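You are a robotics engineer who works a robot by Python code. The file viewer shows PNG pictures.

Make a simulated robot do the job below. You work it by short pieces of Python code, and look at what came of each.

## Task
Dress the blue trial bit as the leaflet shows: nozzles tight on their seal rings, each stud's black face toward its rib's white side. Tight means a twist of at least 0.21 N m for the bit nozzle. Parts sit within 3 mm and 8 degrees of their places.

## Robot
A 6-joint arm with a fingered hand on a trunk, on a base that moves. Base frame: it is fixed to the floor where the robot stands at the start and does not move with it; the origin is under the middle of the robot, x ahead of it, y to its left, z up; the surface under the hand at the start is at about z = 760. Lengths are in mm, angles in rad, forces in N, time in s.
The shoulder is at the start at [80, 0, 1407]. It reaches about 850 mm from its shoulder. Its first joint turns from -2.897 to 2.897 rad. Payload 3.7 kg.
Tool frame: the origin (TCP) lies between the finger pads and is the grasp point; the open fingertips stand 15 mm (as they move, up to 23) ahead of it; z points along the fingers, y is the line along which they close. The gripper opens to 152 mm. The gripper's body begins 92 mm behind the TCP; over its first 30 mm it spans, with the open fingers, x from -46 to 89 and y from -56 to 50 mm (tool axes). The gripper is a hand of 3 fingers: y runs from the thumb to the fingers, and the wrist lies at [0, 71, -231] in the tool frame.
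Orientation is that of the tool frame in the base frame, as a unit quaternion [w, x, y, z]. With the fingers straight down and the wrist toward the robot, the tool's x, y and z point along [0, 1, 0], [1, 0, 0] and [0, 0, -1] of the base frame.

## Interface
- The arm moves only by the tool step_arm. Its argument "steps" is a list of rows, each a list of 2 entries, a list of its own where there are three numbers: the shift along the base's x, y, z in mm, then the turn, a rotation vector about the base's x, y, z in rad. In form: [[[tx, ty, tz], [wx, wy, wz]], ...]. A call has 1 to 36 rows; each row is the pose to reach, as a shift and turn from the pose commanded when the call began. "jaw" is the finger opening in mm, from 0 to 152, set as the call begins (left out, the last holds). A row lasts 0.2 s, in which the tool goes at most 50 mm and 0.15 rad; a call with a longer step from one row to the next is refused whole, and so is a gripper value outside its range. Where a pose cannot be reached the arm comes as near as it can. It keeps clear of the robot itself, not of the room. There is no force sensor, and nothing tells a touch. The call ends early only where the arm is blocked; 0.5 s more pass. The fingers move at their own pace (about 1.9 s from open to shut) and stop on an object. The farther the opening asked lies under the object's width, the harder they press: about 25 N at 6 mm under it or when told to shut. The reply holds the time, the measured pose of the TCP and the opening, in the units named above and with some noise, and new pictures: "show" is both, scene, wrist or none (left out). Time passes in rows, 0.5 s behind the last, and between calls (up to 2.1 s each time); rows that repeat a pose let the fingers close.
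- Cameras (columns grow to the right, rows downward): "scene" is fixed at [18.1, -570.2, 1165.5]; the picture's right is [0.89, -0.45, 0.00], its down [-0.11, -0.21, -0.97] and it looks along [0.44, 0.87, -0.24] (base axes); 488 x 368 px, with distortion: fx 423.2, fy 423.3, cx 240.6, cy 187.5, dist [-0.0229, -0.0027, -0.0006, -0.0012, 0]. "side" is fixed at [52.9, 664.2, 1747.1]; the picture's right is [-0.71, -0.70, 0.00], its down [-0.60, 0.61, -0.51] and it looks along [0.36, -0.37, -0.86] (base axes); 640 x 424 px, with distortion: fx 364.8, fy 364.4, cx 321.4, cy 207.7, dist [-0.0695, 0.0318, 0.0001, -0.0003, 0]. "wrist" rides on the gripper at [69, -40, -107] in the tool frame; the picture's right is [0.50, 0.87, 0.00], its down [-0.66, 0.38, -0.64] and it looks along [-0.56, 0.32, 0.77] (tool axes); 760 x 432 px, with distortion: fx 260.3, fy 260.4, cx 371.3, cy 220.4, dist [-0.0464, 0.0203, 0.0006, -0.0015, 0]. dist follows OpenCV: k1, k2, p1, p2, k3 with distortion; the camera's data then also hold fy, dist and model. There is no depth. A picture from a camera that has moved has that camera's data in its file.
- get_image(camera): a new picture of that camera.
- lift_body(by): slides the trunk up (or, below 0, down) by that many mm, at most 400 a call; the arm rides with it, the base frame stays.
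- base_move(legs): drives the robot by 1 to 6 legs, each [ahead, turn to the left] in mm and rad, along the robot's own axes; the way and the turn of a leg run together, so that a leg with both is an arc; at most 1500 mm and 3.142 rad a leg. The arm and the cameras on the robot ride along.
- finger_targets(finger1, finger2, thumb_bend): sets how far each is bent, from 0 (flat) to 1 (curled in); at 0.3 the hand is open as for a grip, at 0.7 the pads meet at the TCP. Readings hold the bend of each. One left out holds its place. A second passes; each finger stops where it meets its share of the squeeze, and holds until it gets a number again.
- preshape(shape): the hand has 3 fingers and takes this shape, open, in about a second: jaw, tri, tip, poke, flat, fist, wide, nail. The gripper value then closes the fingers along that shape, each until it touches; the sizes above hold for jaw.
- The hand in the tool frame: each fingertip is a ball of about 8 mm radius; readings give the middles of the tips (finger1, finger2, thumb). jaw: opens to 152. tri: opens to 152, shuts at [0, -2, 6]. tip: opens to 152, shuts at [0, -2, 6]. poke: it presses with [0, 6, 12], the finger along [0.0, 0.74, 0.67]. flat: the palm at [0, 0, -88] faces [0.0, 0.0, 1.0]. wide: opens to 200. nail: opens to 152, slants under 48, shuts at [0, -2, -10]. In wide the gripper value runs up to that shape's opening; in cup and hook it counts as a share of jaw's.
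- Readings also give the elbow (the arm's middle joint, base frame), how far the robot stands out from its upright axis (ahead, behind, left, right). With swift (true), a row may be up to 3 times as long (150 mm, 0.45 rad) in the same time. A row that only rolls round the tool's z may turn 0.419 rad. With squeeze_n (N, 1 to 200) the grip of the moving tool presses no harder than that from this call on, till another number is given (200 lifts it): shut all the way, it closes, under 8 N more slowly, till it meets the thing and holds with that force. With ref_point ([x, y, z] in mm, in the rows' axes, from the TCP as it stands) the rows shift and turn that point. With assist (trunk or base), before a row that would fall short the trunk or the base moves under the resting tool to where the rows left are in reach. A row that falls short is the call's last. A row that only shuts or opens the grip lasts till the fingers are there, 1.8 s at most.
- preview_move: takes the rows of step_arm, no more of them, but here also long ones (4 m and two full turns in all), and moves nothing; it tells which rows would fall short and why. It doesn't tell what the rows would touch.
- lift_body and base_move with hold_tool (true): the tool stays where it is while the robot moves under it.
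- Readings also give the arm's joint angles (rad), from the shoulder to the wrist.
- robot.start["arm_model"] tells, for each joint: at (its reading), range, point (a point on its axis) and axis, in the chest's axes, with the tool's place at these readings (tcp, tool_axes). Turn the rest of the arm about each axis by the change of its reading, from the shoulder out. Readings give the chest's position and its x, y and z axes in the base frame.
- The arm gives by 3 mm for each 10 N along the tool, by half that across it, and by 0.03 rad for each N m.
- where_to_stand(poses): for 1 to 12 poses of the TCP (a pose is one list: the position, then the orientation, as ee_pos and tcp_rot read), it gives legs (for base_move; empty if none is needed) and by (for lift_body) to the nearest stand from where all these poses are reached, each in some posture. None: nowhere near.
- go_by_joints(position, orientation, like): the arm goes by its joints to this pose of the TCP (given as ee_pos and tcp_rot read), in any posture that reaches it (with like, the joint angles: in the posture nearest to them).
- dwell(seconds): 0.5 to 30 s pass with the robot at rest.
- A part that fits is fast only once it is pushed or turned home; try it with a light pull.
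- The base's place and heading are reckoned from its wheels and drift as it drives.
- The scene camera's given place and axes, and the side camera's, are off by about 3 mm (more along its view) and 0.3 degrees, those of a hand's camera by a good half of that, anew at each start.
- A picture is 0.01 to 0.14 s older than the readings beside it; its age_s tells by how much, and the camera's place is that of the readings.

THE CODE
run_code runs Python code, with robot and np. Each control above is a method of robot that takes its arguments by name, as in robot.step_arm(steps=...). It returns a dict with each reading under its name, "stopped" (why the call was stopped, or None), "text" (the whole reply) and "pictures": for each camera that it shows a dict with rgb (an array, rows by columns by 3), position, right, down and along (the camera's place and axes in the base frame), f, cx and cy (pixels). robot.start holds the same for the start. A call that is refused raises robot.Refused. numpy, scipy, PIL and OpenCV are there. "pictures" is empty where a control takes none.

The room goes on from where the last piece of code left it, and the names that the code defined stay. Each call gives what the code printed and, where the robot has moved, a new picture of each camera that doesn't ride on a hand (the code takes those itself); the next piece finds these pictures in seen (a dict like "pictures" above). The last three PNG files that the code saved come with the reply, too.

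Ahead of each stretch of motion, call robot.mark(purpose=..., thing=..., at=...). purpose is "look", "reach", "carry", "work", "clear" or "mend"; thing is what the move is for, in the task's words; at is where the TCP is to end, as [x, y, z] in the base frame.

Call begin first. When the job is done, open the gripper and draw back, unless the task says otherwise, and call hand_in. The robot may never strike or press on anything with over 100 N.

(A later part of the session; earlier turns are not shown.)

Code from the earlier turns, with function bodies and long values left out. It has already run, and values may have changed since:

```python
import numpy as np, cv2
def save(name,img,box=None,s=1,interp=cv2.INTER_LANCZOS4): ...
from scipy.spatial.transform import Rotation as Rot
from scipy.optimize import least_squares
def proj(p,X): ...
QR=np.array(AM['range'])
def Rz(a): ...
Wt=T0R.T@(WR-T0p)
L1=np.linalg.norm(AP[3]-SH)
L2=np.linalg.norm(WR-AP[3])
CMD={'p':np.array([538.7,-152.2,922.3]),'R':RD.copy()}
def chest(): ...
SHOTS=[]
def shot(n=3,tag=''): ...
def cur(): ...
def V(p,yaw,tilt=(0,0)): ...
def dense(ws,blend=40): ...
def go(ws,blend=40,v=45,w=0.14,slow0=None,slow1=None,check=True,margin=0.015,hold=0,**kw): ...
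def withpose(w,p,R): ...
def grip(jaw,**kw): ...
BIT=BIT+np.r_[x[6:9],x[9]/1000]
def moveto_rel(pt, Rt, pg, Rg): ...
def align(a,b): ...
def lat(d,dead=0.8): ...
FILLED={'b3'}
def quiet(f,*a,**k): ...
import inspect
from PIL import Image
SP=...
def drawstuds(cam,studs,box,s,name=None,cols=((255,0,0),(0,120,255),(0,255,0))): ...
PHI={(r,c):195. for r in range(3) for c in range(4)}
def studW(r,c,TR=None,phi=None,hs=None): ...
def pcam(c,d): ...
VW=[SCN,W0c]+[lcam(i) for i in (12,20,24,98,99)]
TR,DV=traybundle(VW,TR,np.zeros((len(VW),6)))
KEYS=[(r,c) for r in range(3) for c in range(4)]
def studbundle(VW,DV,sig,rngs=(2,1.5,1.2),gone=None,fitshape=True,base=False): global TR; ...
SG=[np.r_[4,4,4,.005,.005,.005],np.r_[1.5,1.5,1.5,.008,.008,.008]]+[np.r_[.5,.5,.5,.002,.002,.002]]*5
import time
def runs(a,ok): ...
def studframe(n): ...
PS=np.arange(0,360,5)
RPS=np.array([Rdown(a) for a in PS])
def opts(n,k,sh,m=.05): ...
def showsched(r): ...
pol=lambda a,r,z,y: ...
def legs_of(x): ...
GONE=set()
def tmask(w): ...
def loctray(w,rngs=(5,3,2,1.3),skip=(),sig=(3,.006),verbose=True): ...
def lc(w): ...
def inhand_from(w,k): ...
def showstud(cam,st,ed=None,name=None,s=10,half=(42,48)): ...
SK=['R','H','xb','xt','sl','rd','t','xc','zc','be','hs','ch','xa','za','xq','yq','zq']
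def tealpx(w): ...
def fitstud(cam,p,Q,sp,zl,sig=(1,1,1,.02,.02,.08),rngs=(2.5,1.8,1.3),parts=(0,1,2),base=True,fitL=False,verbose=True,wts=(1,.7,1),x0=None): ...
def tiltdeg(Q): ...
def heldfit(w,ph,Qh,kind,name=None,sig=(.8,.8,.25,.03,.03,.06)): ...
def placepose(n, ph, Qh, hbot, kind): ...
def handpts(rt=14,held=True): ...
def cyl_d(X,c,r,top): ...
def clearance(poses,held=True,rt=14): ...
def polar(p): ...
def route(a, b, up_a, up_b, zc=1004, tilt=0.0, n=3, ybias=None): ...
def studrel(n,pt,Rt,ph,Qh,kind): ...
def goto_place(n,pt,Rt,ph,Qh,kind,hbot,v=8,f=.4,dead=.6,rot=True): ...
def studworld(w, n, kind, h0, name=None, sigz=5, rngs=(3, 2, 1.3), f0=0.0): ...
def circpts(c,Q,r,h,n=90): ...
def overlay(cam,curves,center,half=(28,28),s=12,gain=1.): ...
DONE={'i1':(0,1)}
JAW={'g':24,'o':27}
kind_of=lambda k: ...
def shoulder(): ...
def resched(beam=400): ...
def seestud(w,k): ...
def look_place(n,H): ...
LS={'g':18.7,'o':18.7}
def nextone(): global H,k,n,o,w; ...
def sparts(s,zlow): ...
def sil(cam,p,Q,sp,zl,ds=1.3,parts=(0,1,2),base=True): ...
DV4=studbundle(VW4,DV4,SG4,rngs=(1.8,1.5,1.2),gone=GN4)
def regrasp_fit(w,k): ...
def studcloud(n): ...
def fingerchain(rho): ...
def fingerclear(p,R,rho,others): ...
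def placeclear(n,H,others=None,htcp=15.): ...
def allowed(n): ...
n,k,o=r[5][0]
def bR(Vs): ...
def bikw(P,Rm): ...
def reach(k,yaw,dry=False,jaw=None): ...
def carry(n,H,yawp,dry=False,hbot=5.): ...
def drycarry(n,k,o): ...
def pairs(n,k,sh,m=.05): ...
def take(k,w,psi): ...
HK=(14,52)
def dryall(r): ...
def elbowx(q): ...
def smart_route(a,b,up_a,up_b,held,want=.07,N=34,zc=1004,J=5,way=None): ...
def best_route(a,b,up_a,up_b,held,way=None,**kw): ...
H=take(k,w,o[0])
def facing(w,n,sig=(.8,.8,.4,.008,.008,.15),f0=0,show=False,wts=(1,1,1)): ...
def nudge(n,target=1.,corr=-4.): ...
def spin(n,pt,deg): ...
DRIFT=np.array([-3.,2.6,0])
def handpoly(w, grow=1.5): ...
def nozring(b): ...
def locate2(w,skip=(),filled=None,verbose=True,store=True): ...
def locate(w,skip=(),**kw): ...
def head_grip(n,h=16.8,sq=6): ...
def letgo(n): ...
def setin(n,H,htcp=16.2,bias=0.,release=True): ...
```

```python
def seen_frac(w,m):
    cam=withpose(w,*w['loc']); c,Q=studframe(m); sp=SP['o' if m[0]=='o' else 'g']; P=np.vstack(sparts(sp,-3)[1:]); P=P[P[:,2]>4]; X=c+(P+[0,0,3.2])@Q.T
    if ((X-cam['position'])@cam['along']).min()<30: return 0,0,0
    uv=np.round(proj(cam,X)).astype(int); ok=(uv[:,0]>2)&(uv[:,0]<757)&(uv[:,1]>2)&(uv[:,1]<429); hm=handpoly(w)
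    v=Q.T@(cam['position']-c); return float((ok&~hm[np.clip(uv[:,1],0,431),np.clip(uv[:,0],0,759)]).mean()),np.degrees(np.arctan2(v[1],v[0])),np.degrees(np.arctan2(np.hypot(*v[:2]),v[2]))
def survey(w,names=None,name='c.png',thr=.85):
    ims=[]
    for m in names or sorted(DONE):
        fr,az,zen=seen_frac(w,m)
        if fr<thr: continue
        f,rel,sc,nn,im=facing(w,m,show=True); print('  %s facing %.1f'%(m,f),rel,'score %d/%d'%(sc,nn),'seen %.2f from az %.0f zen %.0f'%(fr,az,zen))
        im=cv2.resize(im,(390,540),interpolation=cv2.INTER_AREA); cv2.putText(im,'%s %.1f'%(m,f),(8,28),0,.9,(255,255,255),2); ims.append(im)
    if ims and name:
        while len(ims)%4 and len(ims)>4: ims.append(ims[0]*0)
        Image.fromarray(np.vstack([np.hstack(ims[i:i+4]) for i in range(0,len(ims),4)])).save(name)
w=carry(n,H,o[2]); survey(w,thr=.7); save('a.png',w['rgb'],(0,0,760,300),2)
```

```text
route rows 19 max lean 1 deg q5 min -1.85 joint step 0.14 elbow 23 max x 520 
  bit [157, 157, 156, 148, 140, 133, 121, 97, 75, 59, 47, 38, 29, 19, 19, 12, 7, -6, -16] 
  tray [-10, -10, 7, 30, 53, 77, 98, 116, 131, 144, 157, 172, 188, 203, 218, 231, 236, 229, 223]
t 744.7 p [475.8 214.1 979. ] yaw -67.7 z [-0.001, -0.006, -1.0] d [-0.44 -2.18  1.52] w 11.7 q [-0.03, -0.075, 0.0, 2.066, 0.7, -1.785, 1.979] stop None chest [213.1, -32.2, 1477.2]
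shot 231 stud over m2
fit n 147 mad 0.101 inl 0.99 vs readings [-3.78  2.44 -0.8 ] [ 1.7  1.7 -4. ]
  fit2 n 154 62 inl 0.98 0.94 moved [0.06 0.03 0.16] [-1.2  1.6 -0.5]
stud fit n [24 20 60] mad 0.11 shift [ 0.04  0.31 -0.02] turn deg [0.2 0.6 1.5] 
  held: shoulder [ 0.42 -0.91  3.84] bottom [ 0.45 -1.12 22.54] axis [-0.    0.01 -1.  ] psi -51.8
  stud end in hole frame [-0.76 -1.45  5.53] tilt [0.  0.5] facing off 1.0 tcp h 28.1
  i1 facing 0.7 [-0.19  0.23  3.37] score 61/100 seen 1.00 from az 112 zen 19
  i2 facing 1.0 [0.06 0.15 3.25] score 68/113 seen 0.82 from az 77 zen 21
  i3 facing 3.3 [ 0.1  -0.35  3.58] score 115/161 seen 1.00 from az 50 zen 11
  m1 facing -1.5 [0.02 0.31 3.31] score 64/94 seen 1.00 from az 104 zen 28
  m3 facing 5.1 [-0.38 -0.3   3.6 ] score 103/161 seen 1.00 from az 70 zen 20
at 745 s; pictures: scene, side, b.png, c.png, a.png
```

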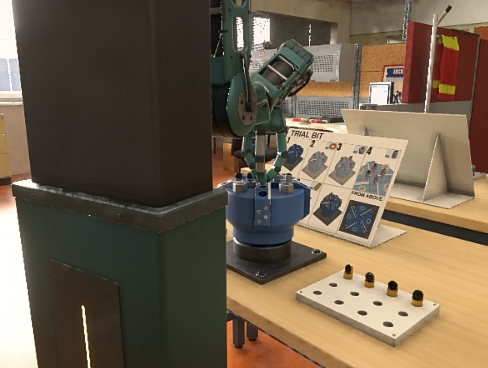

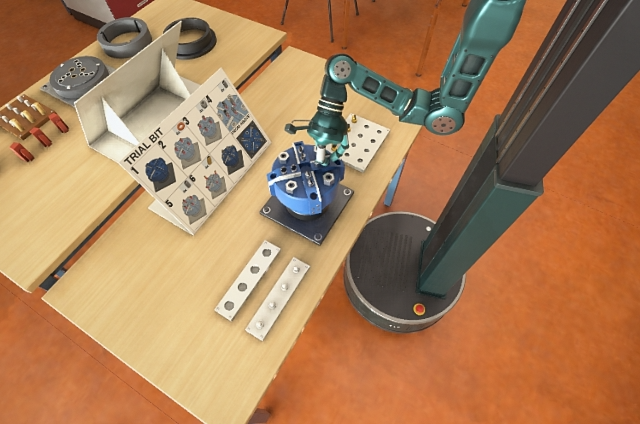

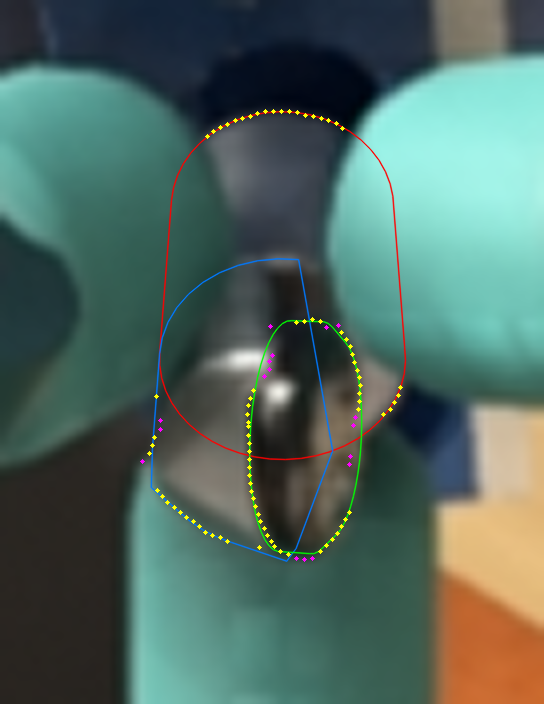

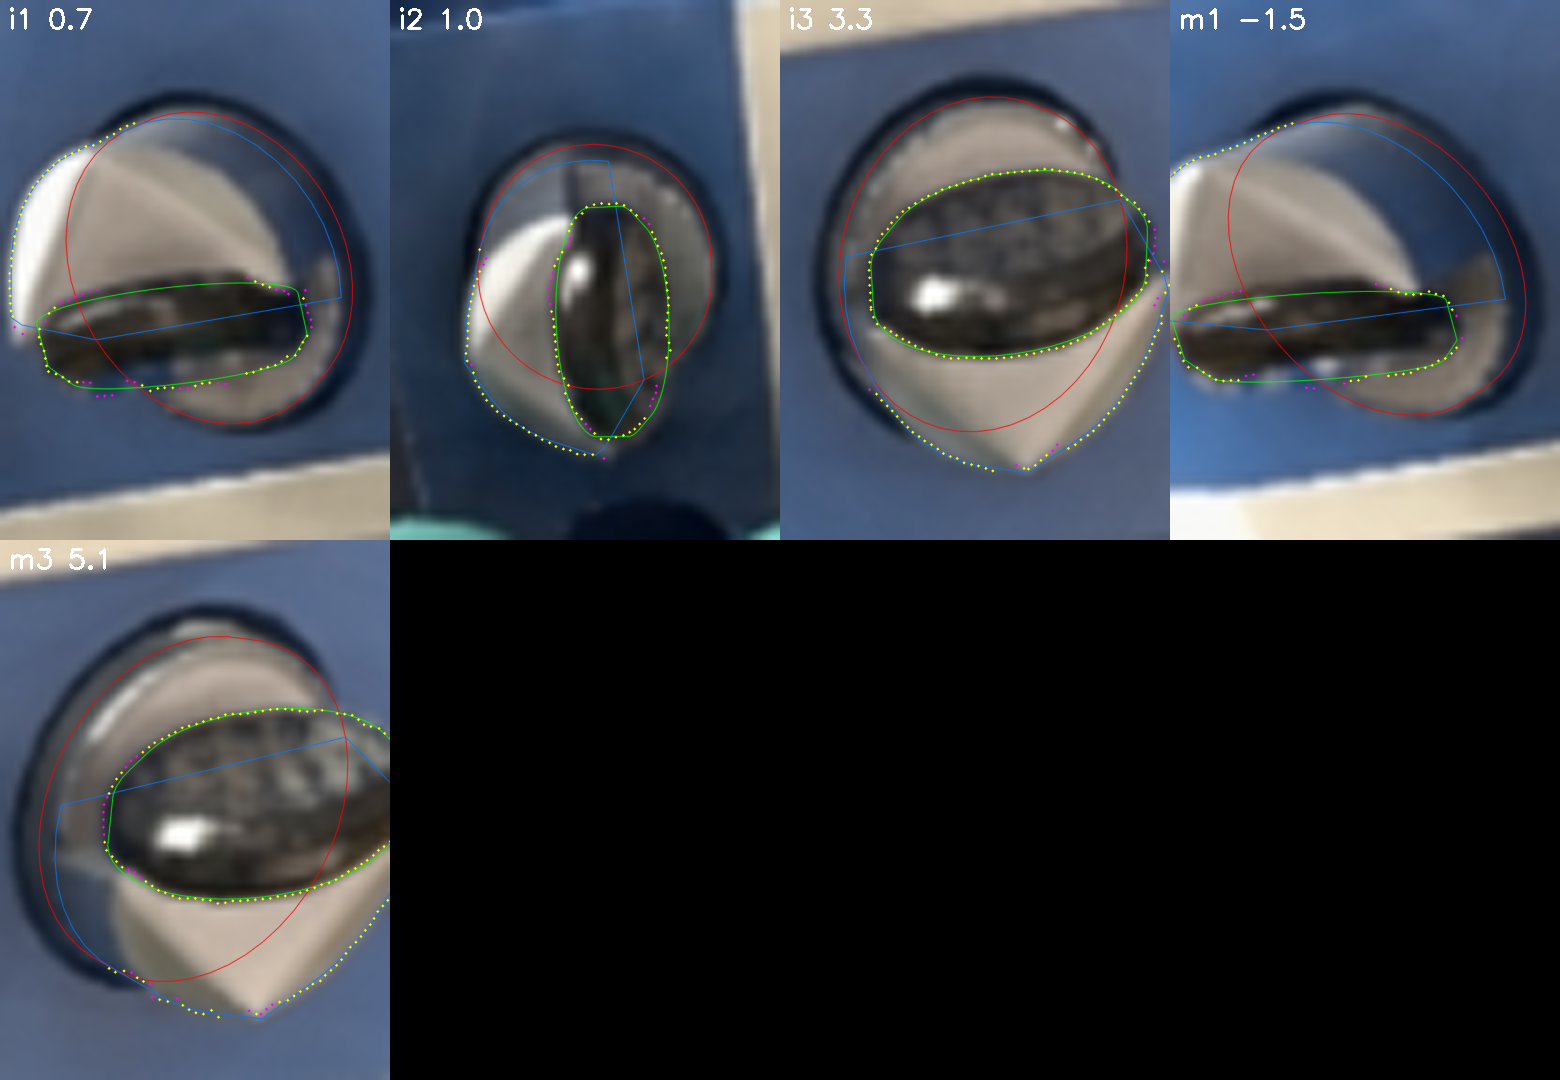

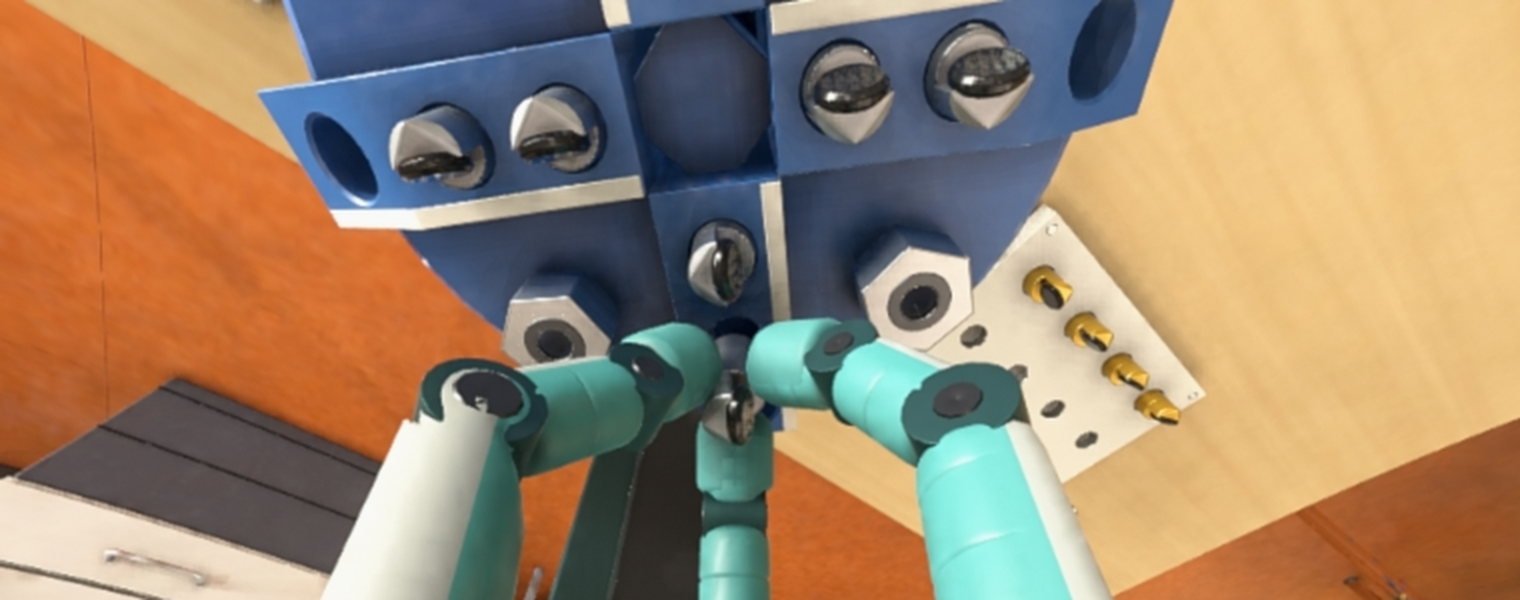

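```python
setin(n,H,bias=1.); print(facing(SHOTS[-1],n)[:4])
```

```text
t 745.3 p [475.7 215.9 976. ] yaw -67.7 z [0.009, -0.013, -1.0] d [-1.28 -0.97  2.24] w 11.7 q [-0.037, -0.077, 0.0, 2.061, 0.689, -1.775, 1.974] stop None chest [213.1, -32.1, 1477.2]
shot 232 mouth m2
fit n 149 mad 0.103 inl 0.99 vs readings [-2.87  2.2   0.51] [ 2.   2.7 -3.5]
  fit2 n 160 59 inl 0.98 0.95 moved [ 0.1  -0.02  0.08] [-0.2  1.7 -0.3]
  stud end in hole frame [-0.15 -0.3   3.31] tilt [0. 0.] facing off 0.0 tcp h 25.9
t 746.5 p [476.9 215.9 966. ] yaw -67.7 z [0.009, -0.013, -1.0] d [-0.22 -1.07  1.89] w 12.0 q [-0.035, -0.084, 0.0, 2.028, 0.686, -1.745, 1.948] stop None chest [213.0, -32.2, 1477.2]
shot 233 stud in m2
fit n 148 mad 0.104 inl 0.99 vs readings [-3.58  2.33  0.18] [ 2.   3.  -3.7]
  fit2 n 161 29 inl 0.99 1.00 moved [0.09 0.   0.15] [-1.3  2.3 -0.4]
  stud end in hole frame [ 0.49 -0.18 -6.72] tilt [-0.  0.] facing off 0.0 tcp h 15.8
  m2: shoulder 12.04 over the mouth, side [ 0.34 -0.03] facing off 2.0 tilt [0.  0.6] score 53/76
  expected after release 1.8
t 747.9 p [477.  215.9 965.9] yaw -67.7 z [0.009, -0.013, -1.0] d [-0.12 -1.07  1.79] w 22.6 q [-0.035, -0.082, 0.0, 2.028, 0.684, -1.745, 1.948] stop None chest [213.1, -32.3, 1477.2]
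tips [[16.8, 9.8, 5.3], [-16.8, 10.6, 6.4], [-0.2, -19.1, 5.4]] [0.64, 0.64, 0.64]
shot 234 stud let go m2
fit n 157 mad 0.102 inl 1.00 vs readings [-3.57  2.33  0.14] [ 2.3  3.  -3.4]
  fit2 n 170 16 inl 0.99 1.00 moved [ 0.05 -0.01  0.06] [-0.2  1.2 -0.4]
  m2: shoulder 3.58 over the mouth, side [-0.13  0.07] facing off 3.7 tilt [-0.1 -0.3] score 63/85
(np.float64(2.7609463827984824), array([-0.23,  0.06,  3.41]), 60.52007108927237, 85)
at 748 s; pictures: scene, side, c.png
```

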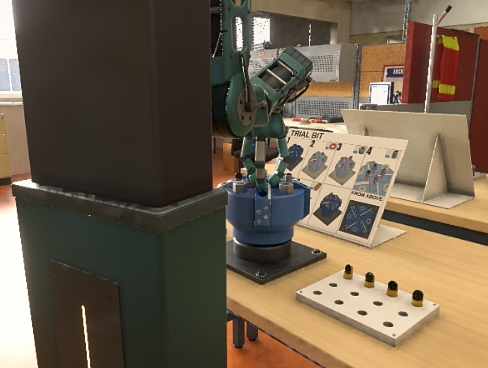

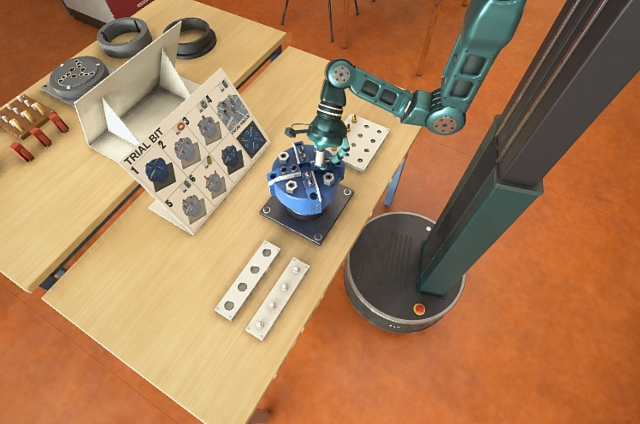

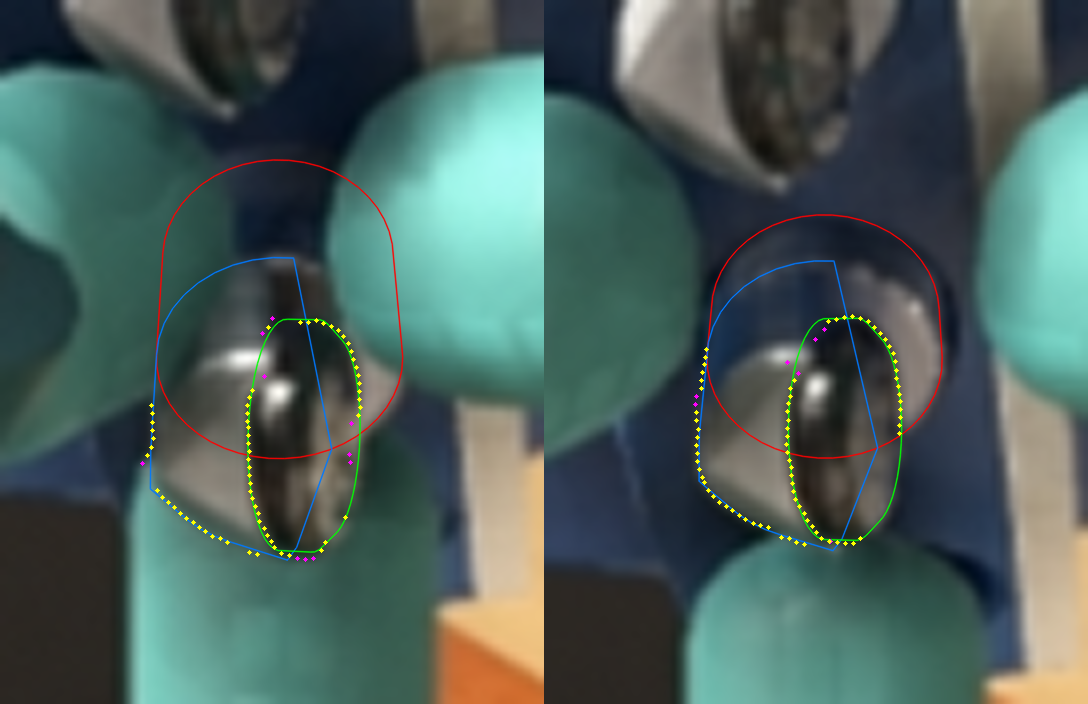

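```python
idx=[i for i,x in enumerate(SHOTS) if i>=162 and (x['tag'].startswith('over stud') or x['tag'].startswith('at stud') or x['tag']=='tray from above')]; print(idx)
VW5=[]; 
for i in idx:
    c=lc(SHOTS[i]); c['mask']=handpoly(SHOTS[i]); c.pop('spl',None); VW5.append(c)
GN5=[set(SHOTS[i]['gone']) for i in idx]; VW5=[VW[5],VW[6]]+VW5; GN5=[set(),set()]+GN5; SG5=[SG[5],SG[6]]+[np.r_[1,1,.6,.003,.003,.003]]*len(idx); DV5=np.r_[DV4[5:7],np.zeros((len(idx),6))]
SPg=dict(SP['g']); t0=time.time(); DV5=quiet(studbundle,VW5,DV5,SG5,rngs=(1.7,1.3),gone=GN5); print(time.time()-t0)
for kk in 'go': print(kk,{q:round(float(SP[kk][q]),2) for q in SK})
print(np.round([PHI[q] for q in KEYS],1).reshape(3,4),TR)
j=idx.index(221); drawstuds(pcam(VW5[j+2],DV5[j+2]),[studW(2,c) for c in range(4)],(60,0,700,260),2.5,'a.png');
```

```text
[162, 163, 164, 179, 180, 185, 186, 192, 193, 199, 200, 205, 206, 220, 221, 228, 229]
40.0448203086853
g {'R': 7.97, 'H': 8.83, 'xb': 2.06, 'xt': -0.29, 'sl': -0.11, 'rd': 7.19, 't': 3.03, 'xc': 3.23, 'zc': 8.68, 'be': 0.27, 'hs': 10.94, 'ch': 1.01, 'xa': -8.11, 'za': 11.26, 'xq': -0.62, 'yq': 7.99, 'zq': 10.47}
o {'R': 9.43, 'H': 10.41, 'xb': 0.51, 'xt': -0.96, 'sl': -0.1, 'rd': 8.77, 't': 2.89, 'xc': 3.24, 'zc': 9.83, 'be': 0.26, 'hs': 11.05, 'ch': 1.1, 'xa': -9.56, 'za': 13.04, 'xq': 0.05, 'yq': 9.47, 'zq': 12.45}
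[[194.6 202.4 218.4 159.1]
 [217.1 160.  174.2 193.6]
 [174.1 194.  203.8 218.9]] [558.46 -25.13 776.1    0.25  50.    50.  ]
at 748 s; pictures: a.png
```

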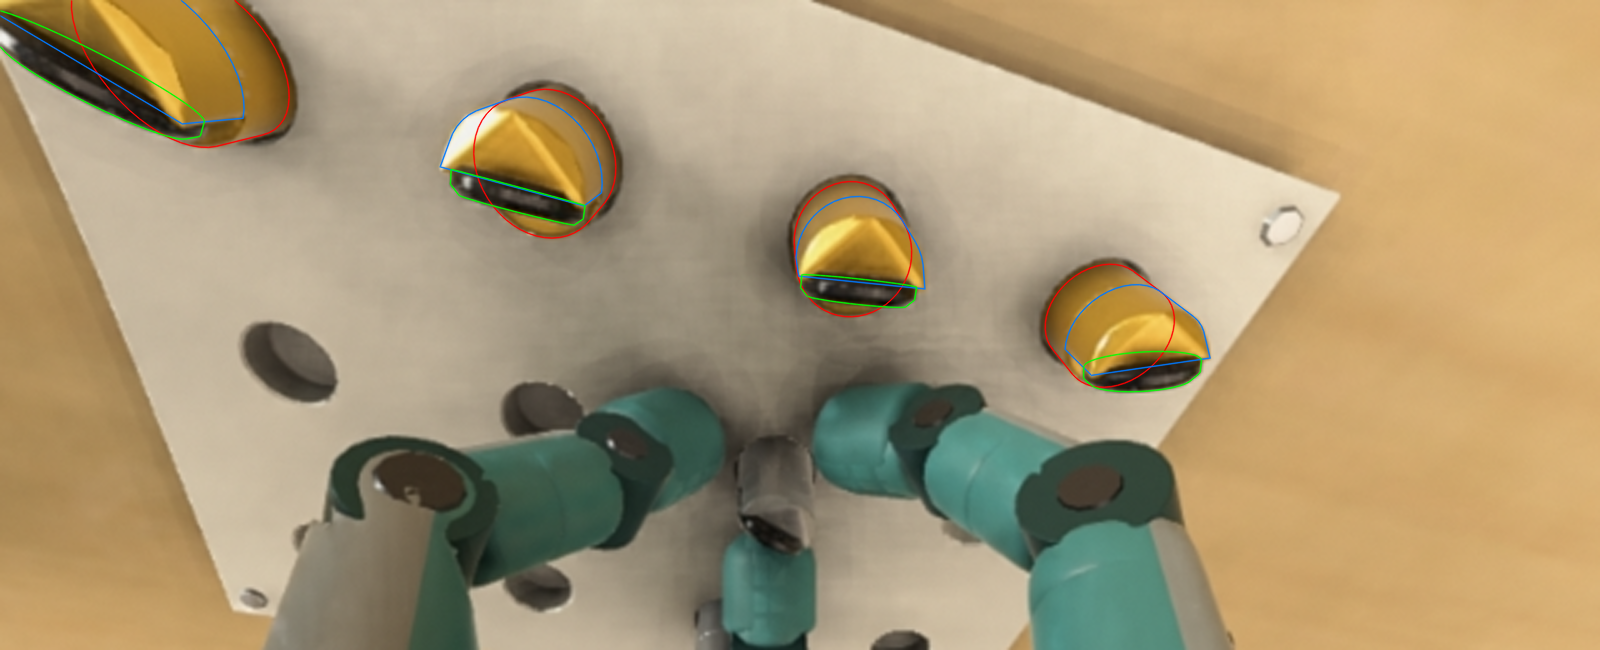

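```python
src=inspect.getsource(loctray).replace("c['mask']=tmask(w)","c['mask']=handpoly(w); c.pop('spl',None)").replace("        X,P,N=map(np.vstack,(X,P,N))","""        for kk in GONE:
            p_,_,_,zl_=studW(*kk); Y=circpts(p_+[0,0,zl_],np.eye(3),10.1 if kk[0]==2 else 8.6,0,25)[:-1]
            if ((Y-cc['position'])@cc['along']).min()<30: continue
            uv=proj(cc,Y); t=np.roll(uv,-1,0)-np.roll(uv,1,0); t/=np.linalg.norm(t,axis=1,keepdims=True); m_=np.c_[-t[:,1],t[:,0]]; m_*=np.sign((m_*(uv-uv.mean(0))).sum(1))[:,None]
            ok,pt=edges2d(c,uv,m_,rg,minc=8,pol=np.ones(len(uv))); X.append(Y[ok]);P.append(pt[ok]);N.append(m_[ok])
        X,P,N=map(np.vstack,(X,P,N))""")
exec(src); x=dict(SHOTS[229]); l0=x['loc']; GONE.discard((0,2)); loctray(x); GONE.add((0,2)); print(x['loc'][0]-l0[0])
DRIFT=np.array([-3.6,2.8,0]); ZT=TR[2]; r=resched(); dryall(r)
```

```text
tray fit n 499 mad 0.19 inl 0.81 vs readings [-4.9   4.05  0.15] [ 1.3  0.1 -3.3]
[-0.03  0.25  0.09]
cost 898
o0 (2, 1) psi 100 yaw -66 -> -111  rel -66 -> -162  margin 0.16
o2 (2, 3) psi 330 yaw -171 -> -61  rel -155 -> -106  margin 0.26
o1 (2, 2) psi 85 yaw -71 -> -36  rel -63 -> -100  margin 0.14
o3 (2, 0) psi 220 yaw 34 -> -81  rel 25 -> -116  margin 0.05
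o0 (2, 1)
  route rows 13 max lean 8 deg q5 min -1.94 joint step 0.24 elbow 88 max x 604 
  bit [-6, 6, 23, 24, 29, 29, 34, 41, 60, 77, 85, 85, 85] 
  tray [221, 230, 238, 220, 200, 179, 155, 129, 94, 57, 30, 12, 3]
  route rows 18 max lean 44 deg q5 min -1.94 joint step 0.40 elbow 147 max x 608 
  bit [92, 92, 91, 78, 62, 42, 33, 28, 22, 18, 12, 9, 6, 9, 9, 4, -8, -17] 
  tray [-10, -10, 9, 47, 86, 120, 144, 167, 189, 213, 239, 270, 296, 311, 320, 323, 315, 309]
o2 (2, 3)
  route rows 17 max lean 25 deg q5 min -1.61 joint step 0.23 elbow 102 max x 629 
  bit [-5, 2, 14, 15, 16, 20, 23, 33, 52, 72, 96, 124, 153, 177, 189, 190, 189] 
  tray [305, 314, 318, 290, 259, 232, 210, 189, 173, 157, 141, 120, 91, 58, 31, 12, 3]
  route rows 20 max lean 25 deg q5 min -1.85 joint step 0.12 elbow -16 max x 629 
  bit [196, 196, 196, 190, 180, 171, 162, 145, 121, 99, 82, 67, 54, 44, 29, 17, 11, 3, -9, -17] 
  tray [-10, -10, 5, 26, 47, 68, 88, 105, 119, 131, 140, 149, 161, 174, 187, 195, 200, 199, 191, 185]
o1 (2, 2)
  route rows 13 max lean 25 deg q5 min -1.94 joint step 0.27 elbow -17 max x 617 
  bit [-5, 2, 20, 29, 34, 46, 56, 75, 101, 123, 134, 135, 135] 
  tray [181, 189, 199, 190, 174, 157, 141, 120, 90, 56, 30, 12, 3]
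  route rows 18 max lean 41 deg q5 min -1.93 joint step 0.34 elbow 25 max x 617 
  bit [142, 142, 138, 109, 87, 65, 41, 23, 19, 19, 13, 8, 7, 7, 9, 5, -8, -17] 
  tray [-10, -10, 10, 47, 84, 114, 136, 156, 177, 199, 223, 252, 285, 307, 316, 319, 312, 305]
o3 (2, 0)
  route rows 22 max lean 38 deg q5 min -1.98 joint step 0.23 elbow 16 max x 592 
  bit [-5, 3, 14, 16, 14, 14, 14, 13, 18, 17, 34, 35, 20, 21, 33, 39, 40, 37, 33, 31, 28, 27] 
  tray [301, 311, 315, 298, 271, 241, 221, 208, 198, 184, 156, 127, 101, 79, 59, 42, 30, 23, 19, 16, 12, 3]
  route rows 26 max lean 30 deg q5 min -1.96 joint step 0.21 elbow 93 max x 613 
  bit [27, 27, 30, 37, 41, 40, 32, 21, 14, 14, 21, 35, 31, 20, 19, 24, 31, 33, 34, 30, 22, 15, 9, 3, -8, -17] 
  tray [-10, -10, 0, 7, 15, 25, 35, 46, 57, 69, 82, 96, 110, 125, 138, 150, 161, 171, 181, 189, 197, 204, 211, 209, 203, 198]
at 748 s; pictures: none, as the robot has not moved
```

```python
def margins(c,Q,sh,hs,G=np.eye(3)):
    Rm=Q@G@RPS; out=None; cc,Mx=chest()
    for h in hs:
        P=np.tile(c+Q[:,2]*h-DRIFT,(len(PS),1)); q,mg=bikw(P,Rm); mg=np.where(elbowx(q)<4,-1,mg); out=mg if out is None else np.minimum(out,mg)
    return out,q
HP=(14,56)
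exec(inspect.getsource(smart_route).replace('zc=1004','zc=1016').replace('cw=np.minimum(12,','cw=np.minimum(17,'))
exec(inspect.getsource(carry).replace('z*28','z*38')); exec(inspect.getsource(drycarry).replace('z*28','z*38'))
exec(inspect.getsource(reach).replace('*42','*50')); exec(inspect.getsource(dryall).replace('*42','*50'))
r=resched(); dryall(r)
```

```text
Traceback (most recent call last):
  File "code178", line 7, in <module>
    exec(inspect.getsource(smart_route).replace('zc=1004','zc=1016').replace('cw=np.minimum(12,','cw=np.minimum(17,'))
         ~~~~~~~~~~~~~~~~~^^^^^^^^^^^^^
OSError: could not get source code
at 748 s; pictures: none, as the robot has not moved
```

```python
def smart_route(a,b,up_a,up_b,held,want=.07,N=34,zc=1016,J=5,way=None):
    ws=route(a,b,up_a,up_b,zc=zc) if way is None else way
    D=dense([np.r_[x[:3],0,0,0] for x in [a]+ws],[14,70,70,18] if way is None else 60)[:,:3]; sl=np.r_[0,np.cumsum(np.linalg.norm(np.diff(D,axis=0),axis=1))]
    s0=np.linalg.norm(up_a)*.68; s1=sl[-1]-(np.linalg.norm(up_b)*.62 if held else 8); u=np.linspace(0,1,N); us=u-np.sin(2*np.pi*u)/(2*np.pi)*.45
    P0=np.c_[[np.interp(s0+(s1-s0)*us,sl,D[:,i]) for i in range(3)]].T; rad=P0-shoulder(); rad[:,2]=0; rad/=np.linalg.norm(rad,axis=1,keepdims=True)
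    e=us-np.sin(2*np.pi*us)/(2*np.pi)*.4; Bs=np.array([np.sin(np.pi*u*j)*np.abs(np.sin(np.pi*u))**.3 for j in range(1,J+1)]); Bs[:,[0,-1]]=0; Ph,rh=handpts(14 if held else 21,held)
    Bp=np.array([np.sin(np.pi*us)**2,np.sin(np.pi*us)**2*np.cos(np.pi*us)])
    def mk(x): return np.c_[P0+rad*(100*x[3*J:]@Bp)[:,None],a[3]+(b[3]-a[3])*e+57.3*x[:J]@Bs,a[4:]+(b[4:]-a[4:])*e[:,None]+(x[J:3*J].reshape(2,J)@Bs).T]
    def F(x):
        Vs=mk(x); P=Vs[:,:3]; Rm=bR(Vs); q,mg=bikw(P,Rm); w_=P+Rm@Wt-shoulder(); over=np.maximum(0,np.linalg.norm(w_,axis=1)-(L1+L2-4))
        m=np.minimum(q-QR[:,0],QR[:,1]-q)[:,[1,3,4,5,6]]; wa=np.minimum(want,np.minimum(m[0]+u[:,None]*.3,m[-1]+(1-u[:,None])*.3))
        X=(P[:,None]+DRIFT+np.einsum('nij,kj->nki',Rm,Ph)).reshape(-1,3); cl=(np.minimum(cyl_d(X,BIT,80,969),cyl_d(X,BIT,115,962)).reshape(N,-1)-rh).min(1); cw=np.minimum(17,np.minimum(cl[0]+u*120,cl[-1]+(1-u)*120))
        dr=Rot.from_matrix(Rm[1:]@Rm[:-1].transpose(0,2,1)).as_rotvec()/np.sqrt(np.diff(us)*N)[:,None]; ex=elbowx(q); ew=np.minimum(14,np.minimum(ex[0]+us*70,ex[-1]+(1-us)*70))
        return np.r_[dr.ravel()*6,(Vs[:,4:]-(a[4:]+(b[4:]-a[4:])*e[:,None])).ravel()*.4,np.maximum(0,wa-m).ravel()*60,over*.5,np.maximum(0,cw-cl)*.3,np.diff(q[:,[4,6]],axis=0).ravel()*2.,np.maximum(0,ew-ex)*.3,x[3*J:]*1.5]
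    r=least_squares(F,np.zeros(3*J+2),max_nfev=80); return list(mk(r.x))[(1 if np.linalg.norm(up_a)==0 else 0):]+[b]
exec(inspect.getsource(carry).replace('z*28','z*38')); exec(inspect.getsource(drycarry).replace('z*28','z*38'))
exec(inspect.getsource(reach).replace('*42','*50')); exec(inspect.getsource(dryall).replace('*42','*50'))
r=resched(); dryall(r)
```

```text
Traceback (most recent call last):
  File "code179", line 18, in <module>
    r=resched(); dryall(r)
  File "code134", line 6, in resched
    r=schedule(shoulder()+DRIFT,todo,[q for q in KEYS if q not in GONE],y0=(c[3],c[3]-az),beam=beam); showsched(r); return r
                                                                                                      ~~~~~~~~~^^^
  File "code109", line 2, in showsched
    print('cost',round(r[0]))
                       ~^^^
TypeError: 'NoneType' object is not subscriptable
at 748 s; pictures: none, as the robot has not moved
```

```python
for j in range(4):
    c,Q=studframe('o%d'%j); print('o%d'%j)
    rows=[]
    for h in (14,30,45,60):
        q,mg=bikw(np.tile(c+Q[:,2]*h-DRIFT,(len(PS),1)),Q@RPS); ex=elbowx(q); ok=mg>.05
        print('  h',h,'joints',runs(PS,ok),' +elbow>0',runs(PS,ok&(ex>0)),' +elbow>-10',runs(PS,ok&(ex>-10)))
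for cc in range(4):
    p,Q,sp,zl=studW(2,cc); mk_,_=margins(p+[0,0,zl],Q,None,HK); print((2,cc),runs(PS,mk_>.04))
```

```text
o0
  h 14 joints [[10, 70], [95, 155]]  +elbow>0 [[10, 70], [95, 155]]  +elbow>-10 [[10, 70], [95, 155]]
  h 30 joints [[10, 70], [95, 160]]  +elbow>0 [[10, 70], [95, 160]]  +elbow>-10 [[10, 70], [95, 160]]
  h 45 joints [[10, 70], [95, 160]]  +elbow>0 [[10, 70], [95, 160]]  +elbow>-10 [[10, 70], [95, 160]]
  h 60 joints [[10, 70], [95, 160]]  +elbow>0 [[10, 70], [95, 160]]  +elbow>-10 [[10, 70], [95, 160]]
o1
  h 14 joints [[0, 5], [25, 100], [285, 355]]  +elbow>0 [[0, 5], [25, 100], [285, 355]]  +elbow>-10 [[0, 5], [25, 100], [285, 355]]
  h 30 joints [[0, 5], [25, 95], [290, 355]]  +elbow>0 [[0, 5], [25, 95], [290, 355]]  +elbow>-10 [[0, 5], [25, 95], [290, 355]]
  h 45 joints [[0, 0], [25, 90], [290, 355]]  +elbow>0 [[0, 0], [25, 90], [290, 355]]  +elbow>-10 [[0, 0], [25, 90], [290, 355]]
  h 60 joints [[0, 0], [25, 90], [295, 355]]  +elbow>0 [[0, 0], [25, 90], [295, 355]]  +elbow>-10 [[0, 0], [25, 90], [295, 355]]
o2
  h 14 joints [[0, 0], [130, 240], [250, 355]]  +elbow>0 [[0, 0], [130, 155], [345, 355]]  +elbow>-10 [[0, 0], [130, 165], [335, 355]]
  h 30 joints [[135, 240], [250, 355]]  +elbow>0 [[135, 150], [350, 355]]  +elbow>-10 [[135, 160], [340, 355]]
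  h 45 joints [[140, 240], [250, 350]]  +elbow>0 [[140, 145], [350, 350]]  +elbow>-10 [[140, 155], [340, 350]]
  h 60 joints [[145, 240], [250, 345]]  +elbow>0 []  +elbow>-10 [[145, 155], [340, 345]]
o3
  h 14 joints [[60, 135], [160, 240]]  +elbow>0 [[60, 135], [160, 240]]  +elbow>-10 [[60, 135], [160, 240]]
  h 30 joints [[65, 135], [165, 235]]  +elbow>0 [[65, 135], [165, 235]]  +elbow>-10 [[65, 135], [165, 235]]
  h 45 joints [[70, 135], [165, 235]]  +elbow>0 [[70, 135], [165, 235]]  +elbow>-10 [[70, 135], [165, 235]]
  h 60 joints [[75, 135], [165, 230]]  +elbow>0 [[75, 135], [165, 230]]  +elbow>-10 [[75, 135], [165, 230]]
(2, 0) [[0, 5], [25, 175], [215, 355]]
(2, 1) [[0, 340], [355, 355]]
(2, 2) [[0, 115], [180, 320], [335, 355]]
(2, 3) [[0, 65], [190, 295], [315, 355]]
at 748 s; pictures: none, as the robot has not moved
```

```python
def margins(c,Q,sh,hs,G=np.eye(3)):
    Rm=Q@G@RPS; out=None
    for h in hs:
        P=np.tile(c+Q[:,2]*h-DRIFT,(len(PS),1)); q,mg=bikw(P,Rm); mg=np.where(elbowx(q)<-10,-1,mg); out=mg if out is None else np.minimum(out,mg)
    return out,q
HP=(14,56)
def dryall(r):
    a=cur(); up=-CMD['R'][:,2]*50
    for nn,kk,oo in r[5]:
        print(nn,kk); b=V(np.r_[studW(*kk)[0][:2],ZT+47]-DRIFT,oo[1])
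        try: best_route(a,b,up,[0,0,35],False,slow0=(24,13),slow1=(20,18),start=a)
        except AssertionError as ex: print('  REACH FAILS',ex)
        try: ws,_=drycarry(nn,kk,oo); a=ws[-1].copy(); z=studframe(nn)[1][:,2]; a[:3]-=z*12; up=z*50
        except AssertionError as ex: print('  CARRY FAILS',ex)
r=resched(); dryall(r)
```

```text
cost 910
o1 (2, 2) psi 80 yaw -76 -> -41  rel -68 -> -105  margin 0.16
o3 (2, 0) psi 220 yaw 34 -> -81  rel 25 -> -116  margin 0.05
o0 (2, 1) psi 100 yaw -66 -> -111  rel -66 -> -162  margin 0.15
o2 (2, 3) psi 340 yaw -161 -> -51  rel -145 -> -96  margin 0.12
o1 (2, 2)
  route rows 14 max lean 9 deg q5 min -1.94 joint step 0.25 elbow 81 max x 617 
  bit [-6, 6, 26, 32, 38, 38, 48, 59, 79, 104, 124, 134, 135, 135] 
  tray [221, 230, 244, 231, 211, 191, 172, 153, 127, 94, 58, 30, 12, 3]
  route rows 18 max lean 40 deg q5 min -1.94 joint step 0.30 elbow 59 max x 617 
  bit [142, 142, 140, 122, 98, 71, 44, 34, 31, 28, 20, 18, 17, 17, 16, 5, -8, -17] 
  tray [-10, -10, 8, 45, 84, 118, 145, 166, 188, 209, 231, 257, 287, 317, 327, 322, 312, 305]
o3 (2, 0)
  route rows 21 max lean 42 deg q5 min -1.98 joint step 0.29 elbow 15 max x 592 
  bit [-5, 2, 19, 22, 18, 19, 20, 20, 22, 32, 37, 19, 20, 33, 37, 38, 35, 32, 30, 28, 27] 
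  tray [301, 311, 323, 304, 274, 249, 234, 221, 204, 174, 138, 107, 81, 59, 41, 30, 23, 20, 16, 11, 3]
  route rows 25 max lean 32 deg q5 min -1.95 joint step 0.21 elbow 83 max x 609 
  bit [27, 27, 30, 36, 39, 38, 30, 22, 17, 21, 32, 37, 24, 21, 27, 35, 39, 41, 35, 26, 19, 12, 5, -8, -17] 
  tray [-10, -10, -1, 7, 16, 27, 39, 51, 65, 79, 95, 111, 127, 143, 157, 170, 182, 193, 203, 210, 216, 216, 212, 203, 198]
o0 (2, 1)
  route rows 12 max lean 25 deg q5 min -1.94 joint step 0.20 elbow 150 max x 615 
  bit [-5, 2, 22, 41, 47, 57, 59, 67, 79, 85, 85, 85] 
  tray [195, 203, 215, 209, 188, 161, 132, 98, 60, 31, 12, 3]
  route rows 17 max lean 25 deg q5 min -1.94 joint step 0.23 elbow 149 max x 651 
  bit [92, 92, 91, 78, 64, 51, 50, 53, 51, 42, 29, 23, 20, 18, 4, -8, -17] 
  tray [-10, -10, 8, 46, 87, 122, 152, 181, 209, 236, 261, 283, 307, 328, 326, 316, 309]
o2 (2, 3)
  route rows 17 max lean 25 deg q5 min -1.71 joint step 0.21 elbow 107 max x 629 
  bit [-5, 2, 21, 22, 21, 25, 32, 40, 58, 80, 104, 130, 158, 181, 194, 195, 195] 
  tray [305, 315, 328, 302, 270, 243, 221, 201, 184, 164, 148, 125, 95, 61, 32, 13, 3]
  route rows 20 max lean 25 deg q5 min -1.93 joint step 0.13 elbow -8 max x 629 
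  bit [201, 201, 201, 192, 181, 172, 161, 136, 114, 95, 79, 67, 56, 44, 33, 23, 15, 4, -8, -17] 
  tray [-10, -10, 4, 26, 49, 73, 95, 113, 129, 141, 151, 162, 176, 189, 201, 206, 206, 197, 188, 182]
at 748 s; pictures: none, as the robot has not moved
```

```python
_opts0=opts
def opts(n,k,sh,m=.05): return [] if (n,k)==('o3',(2,0)) else _opts0(n,k,sh,m)
r=resched(); dryall(r)
n,k,o=r[5][0]; JAW['o']=27; w=reach(k,o[1]); H=take(k,w,o[0]); ws=carry(n,H,o[2],dry=True)
```

```text
cost 913
o1 (2, 2) psi 85 yaw -71 -> -36  rel -63 -> -100  margin 0.11
o3 (2, 1) psi 210 yaw 44 -> -91  rel 44 -> -126  margin 0.13
o0 (2, 0) psi 100 yaw -86 -> -111  rel -95 -> -162  margin 0.15
o2 (2, 3) psi 340 yaw -161 -> -51  rel -145 -> -96  margin 0.12
o1 (2, 2)
  route rows 14 max lean 10 deg q5 min -1.94 joint step 0.26 elbow 80 max x 617 
  bit [-6, 6, 26, 32, 38, 38, 48, 58, 78, 103, 124, 134, 135, 135] 
  tray [221, 230, 244, 231, 211, 191, 172, 152, 127, 94, 58, 30, 12, 3]
  route rows 18 max lean 40 deg q5 min -1.94 joint step 0.33 elbow 55 max x 617 
  bit [142, 142, 140, 117, 97, 70, 44, 33, 31, 28, 20, 18, 17, 17, 16, 5, -8, -17] 
  tray [-10, -10, 8, 46, 85, 118, 145, 167, 188, 210, 232, 258, 288, 317, 327, 322, 312, 305]
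o3 (2, 1)
  route rows 20 max lean 42 deg q5 min -1.94 joint step 0.30 elbow 14 max x 604 
  bit [-5, 2, 19, 22, 18, 19, 20, 26, 24, 47, 47, 47, 56, 66, 76, 83, 85, 86, 86, 86] 
  tray [301, 310, 323, 304, 272, 248, 230, 216, 194, 166, 142, 120, 99, 77, 59, 42, 29, 21, 12, 3]
  route rows 26 max lean 30 deg q5 min -1.94 joint step 0.18 elbow 90 max x 615 
  bit [89, 89, 86, 80, 72, 61, 50, 38, 28, 23, 25, 35, 49, 39, 32, 34, 39, 42, 43, 37, 29, 21, 13, 5, -8, -17] 
  tray [-10, -10, 0, 10, 21, 31, 43, 55, 68, 81, 95, 108, 120, 132, 143, 154, 166, 178, 190, 201, 209, 214, 216, 209, 200, 194]
o0 (2, 0)
  route rows 11 max lean 25 deg q5 min -1.94 joint step 0.17 elbow 132 max x 608 
  bit [-5, 3, 24, 40, 40, 38, 31, 37, 40, 40, 40] 
  tray [191, 199, 212, 205, 179, 143, 103, 62, 32, 13, 3]
  route rows 16 max lean 25 deg q5 min -1.80 joint step 0.19 elbow 125 max x 643 
  bit [46, 46, 46, 39, 32, 34, 46, 48, 39, 30, 24, 21, 18, 5, -8, -17] 
  tray [-10, -10, 9, 49, 91, 131, 169, 201, 229, 256, 280, 303, 327, 327, 316, 309]
o2 (2, 3)
  route rows 17 max lean 25 deg q5 min -1.71 joint step 0.21 elbow 107 max x 629 
  bit [-5, 2, 21, 22, 21, 25, 32, 40, 58, 80, 104, 130, 158, 181, 194, 195, 195] 
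  tray [305, 315, 328, 302, 270, 243, 221, 201, 184, 164, 148, 125, 95, 61, 32, 13, 3]
  route rows 20 max lean 25 deg q5 min -1.93 joint step 0.13 elbow -8 max x 629 
  bit [201, 201, 201, 192, 181, 172, 161, 136, 114, 95, 79, 67, 56, 44, 33, 23, 15, 4, -8, -17] 
  tray [-10, -10, 4, 26, 49, 73, 95, 113, 129, 141, 151, 162, 176, 189, 201, 206, 206, 197, 188, 182]
  route rows 14 max lean 10 deg q5 min -1.94 joint step 0.26 elbow 80 max x 617 
  bit [-6, 6, 26, 32, 38, 38, 48, 58, 78, 103, 124, 134, 135, 135] 
  tray [221, 230, 244, 231, 211, 191, 172, 152, 127, 94, 58, 30, 12, 3]
t 751.1 p [616.9 -42.4 823.5] yaw -71.2 z [0.002, -0.002, -1.0] d [ 0.22 -2.55  0.4 ] w 23.4 q [0.857, 0.307, 0.0, 0.976, 0.545, -1.723, 0.887] stop None chest [212.8, -32.4, 1477.2]
shot 235 over stud (2, 2)
tray fit n 352 mad 0.17 inl 0.85 vs readings [-4.02  1.81 -0.2 ] [-1.4  1.  -3.5]
stud fit n [18 14 59] mad 0.29 shift [-0.11 -0.   -0.01] turn deg [-0.   0.  -0.7] 
  facing 203.1
t 752.3 p [618.4 -39.  793.1] yaw -71.2 z [0.002, -0.002, -1.0] d [ 1.   -2.32  1.79] w 27.7 q [0.846, 0.377, 0.0, 0.728, 0.543, -1.566, 0.803] stop None chest [213.1, -32.4, 1477.2]
shot 236 at stud (2, 2)
tray fit n 392 mad 0.23 inl 0.81 vs readings [-4.67  1.97 -0.8 ] [-0.5  1.3 -3.4]
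  tcp over tray [-0.52  0.7  16.5 ]
stud fit n [29 22 60] mad 0.27 shift [-0.62 -0.22 -0.06] turn deg [ 0. -0.  2.] 
  facing 205.1
t 753.7 p [616.8 -38.4 793.1] yaw -71.2 z [0.002, 0.0, -1.0] d [-0.6  -1.72  1.79] w 15.3 q [0.846, 0.375, 0.0, 0.728, 0.543, -1.564, 0.801] stop None chest [213.2, -32.4, 1477.2]
tips [[12.6, 8.1, 6.7], [-14.6, 8.4, 6.7], [0.6, -13.9, 4.6]] [0.67, 0.66, 0.67]
shot 237 gripped (2, 2)
tray fit n 377 mad 0.21 inl 0.81 vs readings [-4.03  1.65 -1.06] [-1.3  1.8 -3.3]
stud fit n [ 0 22 55] mad 0.21 shift [0.29 0.16 0.02] turn deg [-0.2  0.1  1.4] 
  in hand [0.28 1.26 4.95] [-0.    0.01 -1.  ]
  route rows 18 max lean 40 deg q5 min -1.94 joint step 0.33 elbow 56 max x 617 
  bit [139, 139, 137, 115, 95, 69, 43, 33, 31, 28, 20, 18, 17, 18, 16, 5, -8, -17] 
  tray [-10, -10, 8, 45, 84, 118, 145, 167, 189, 210, 231, 258, 287, 317, 328, 323, 313, 306]
every row is in reach {14: (15.5, 15.8), 17: (15.0, 15.3), 18.5: (14.9, 15.2), 20: (14.7, 15.0)}
at 754 s; pictures: scene, side, a.png
```

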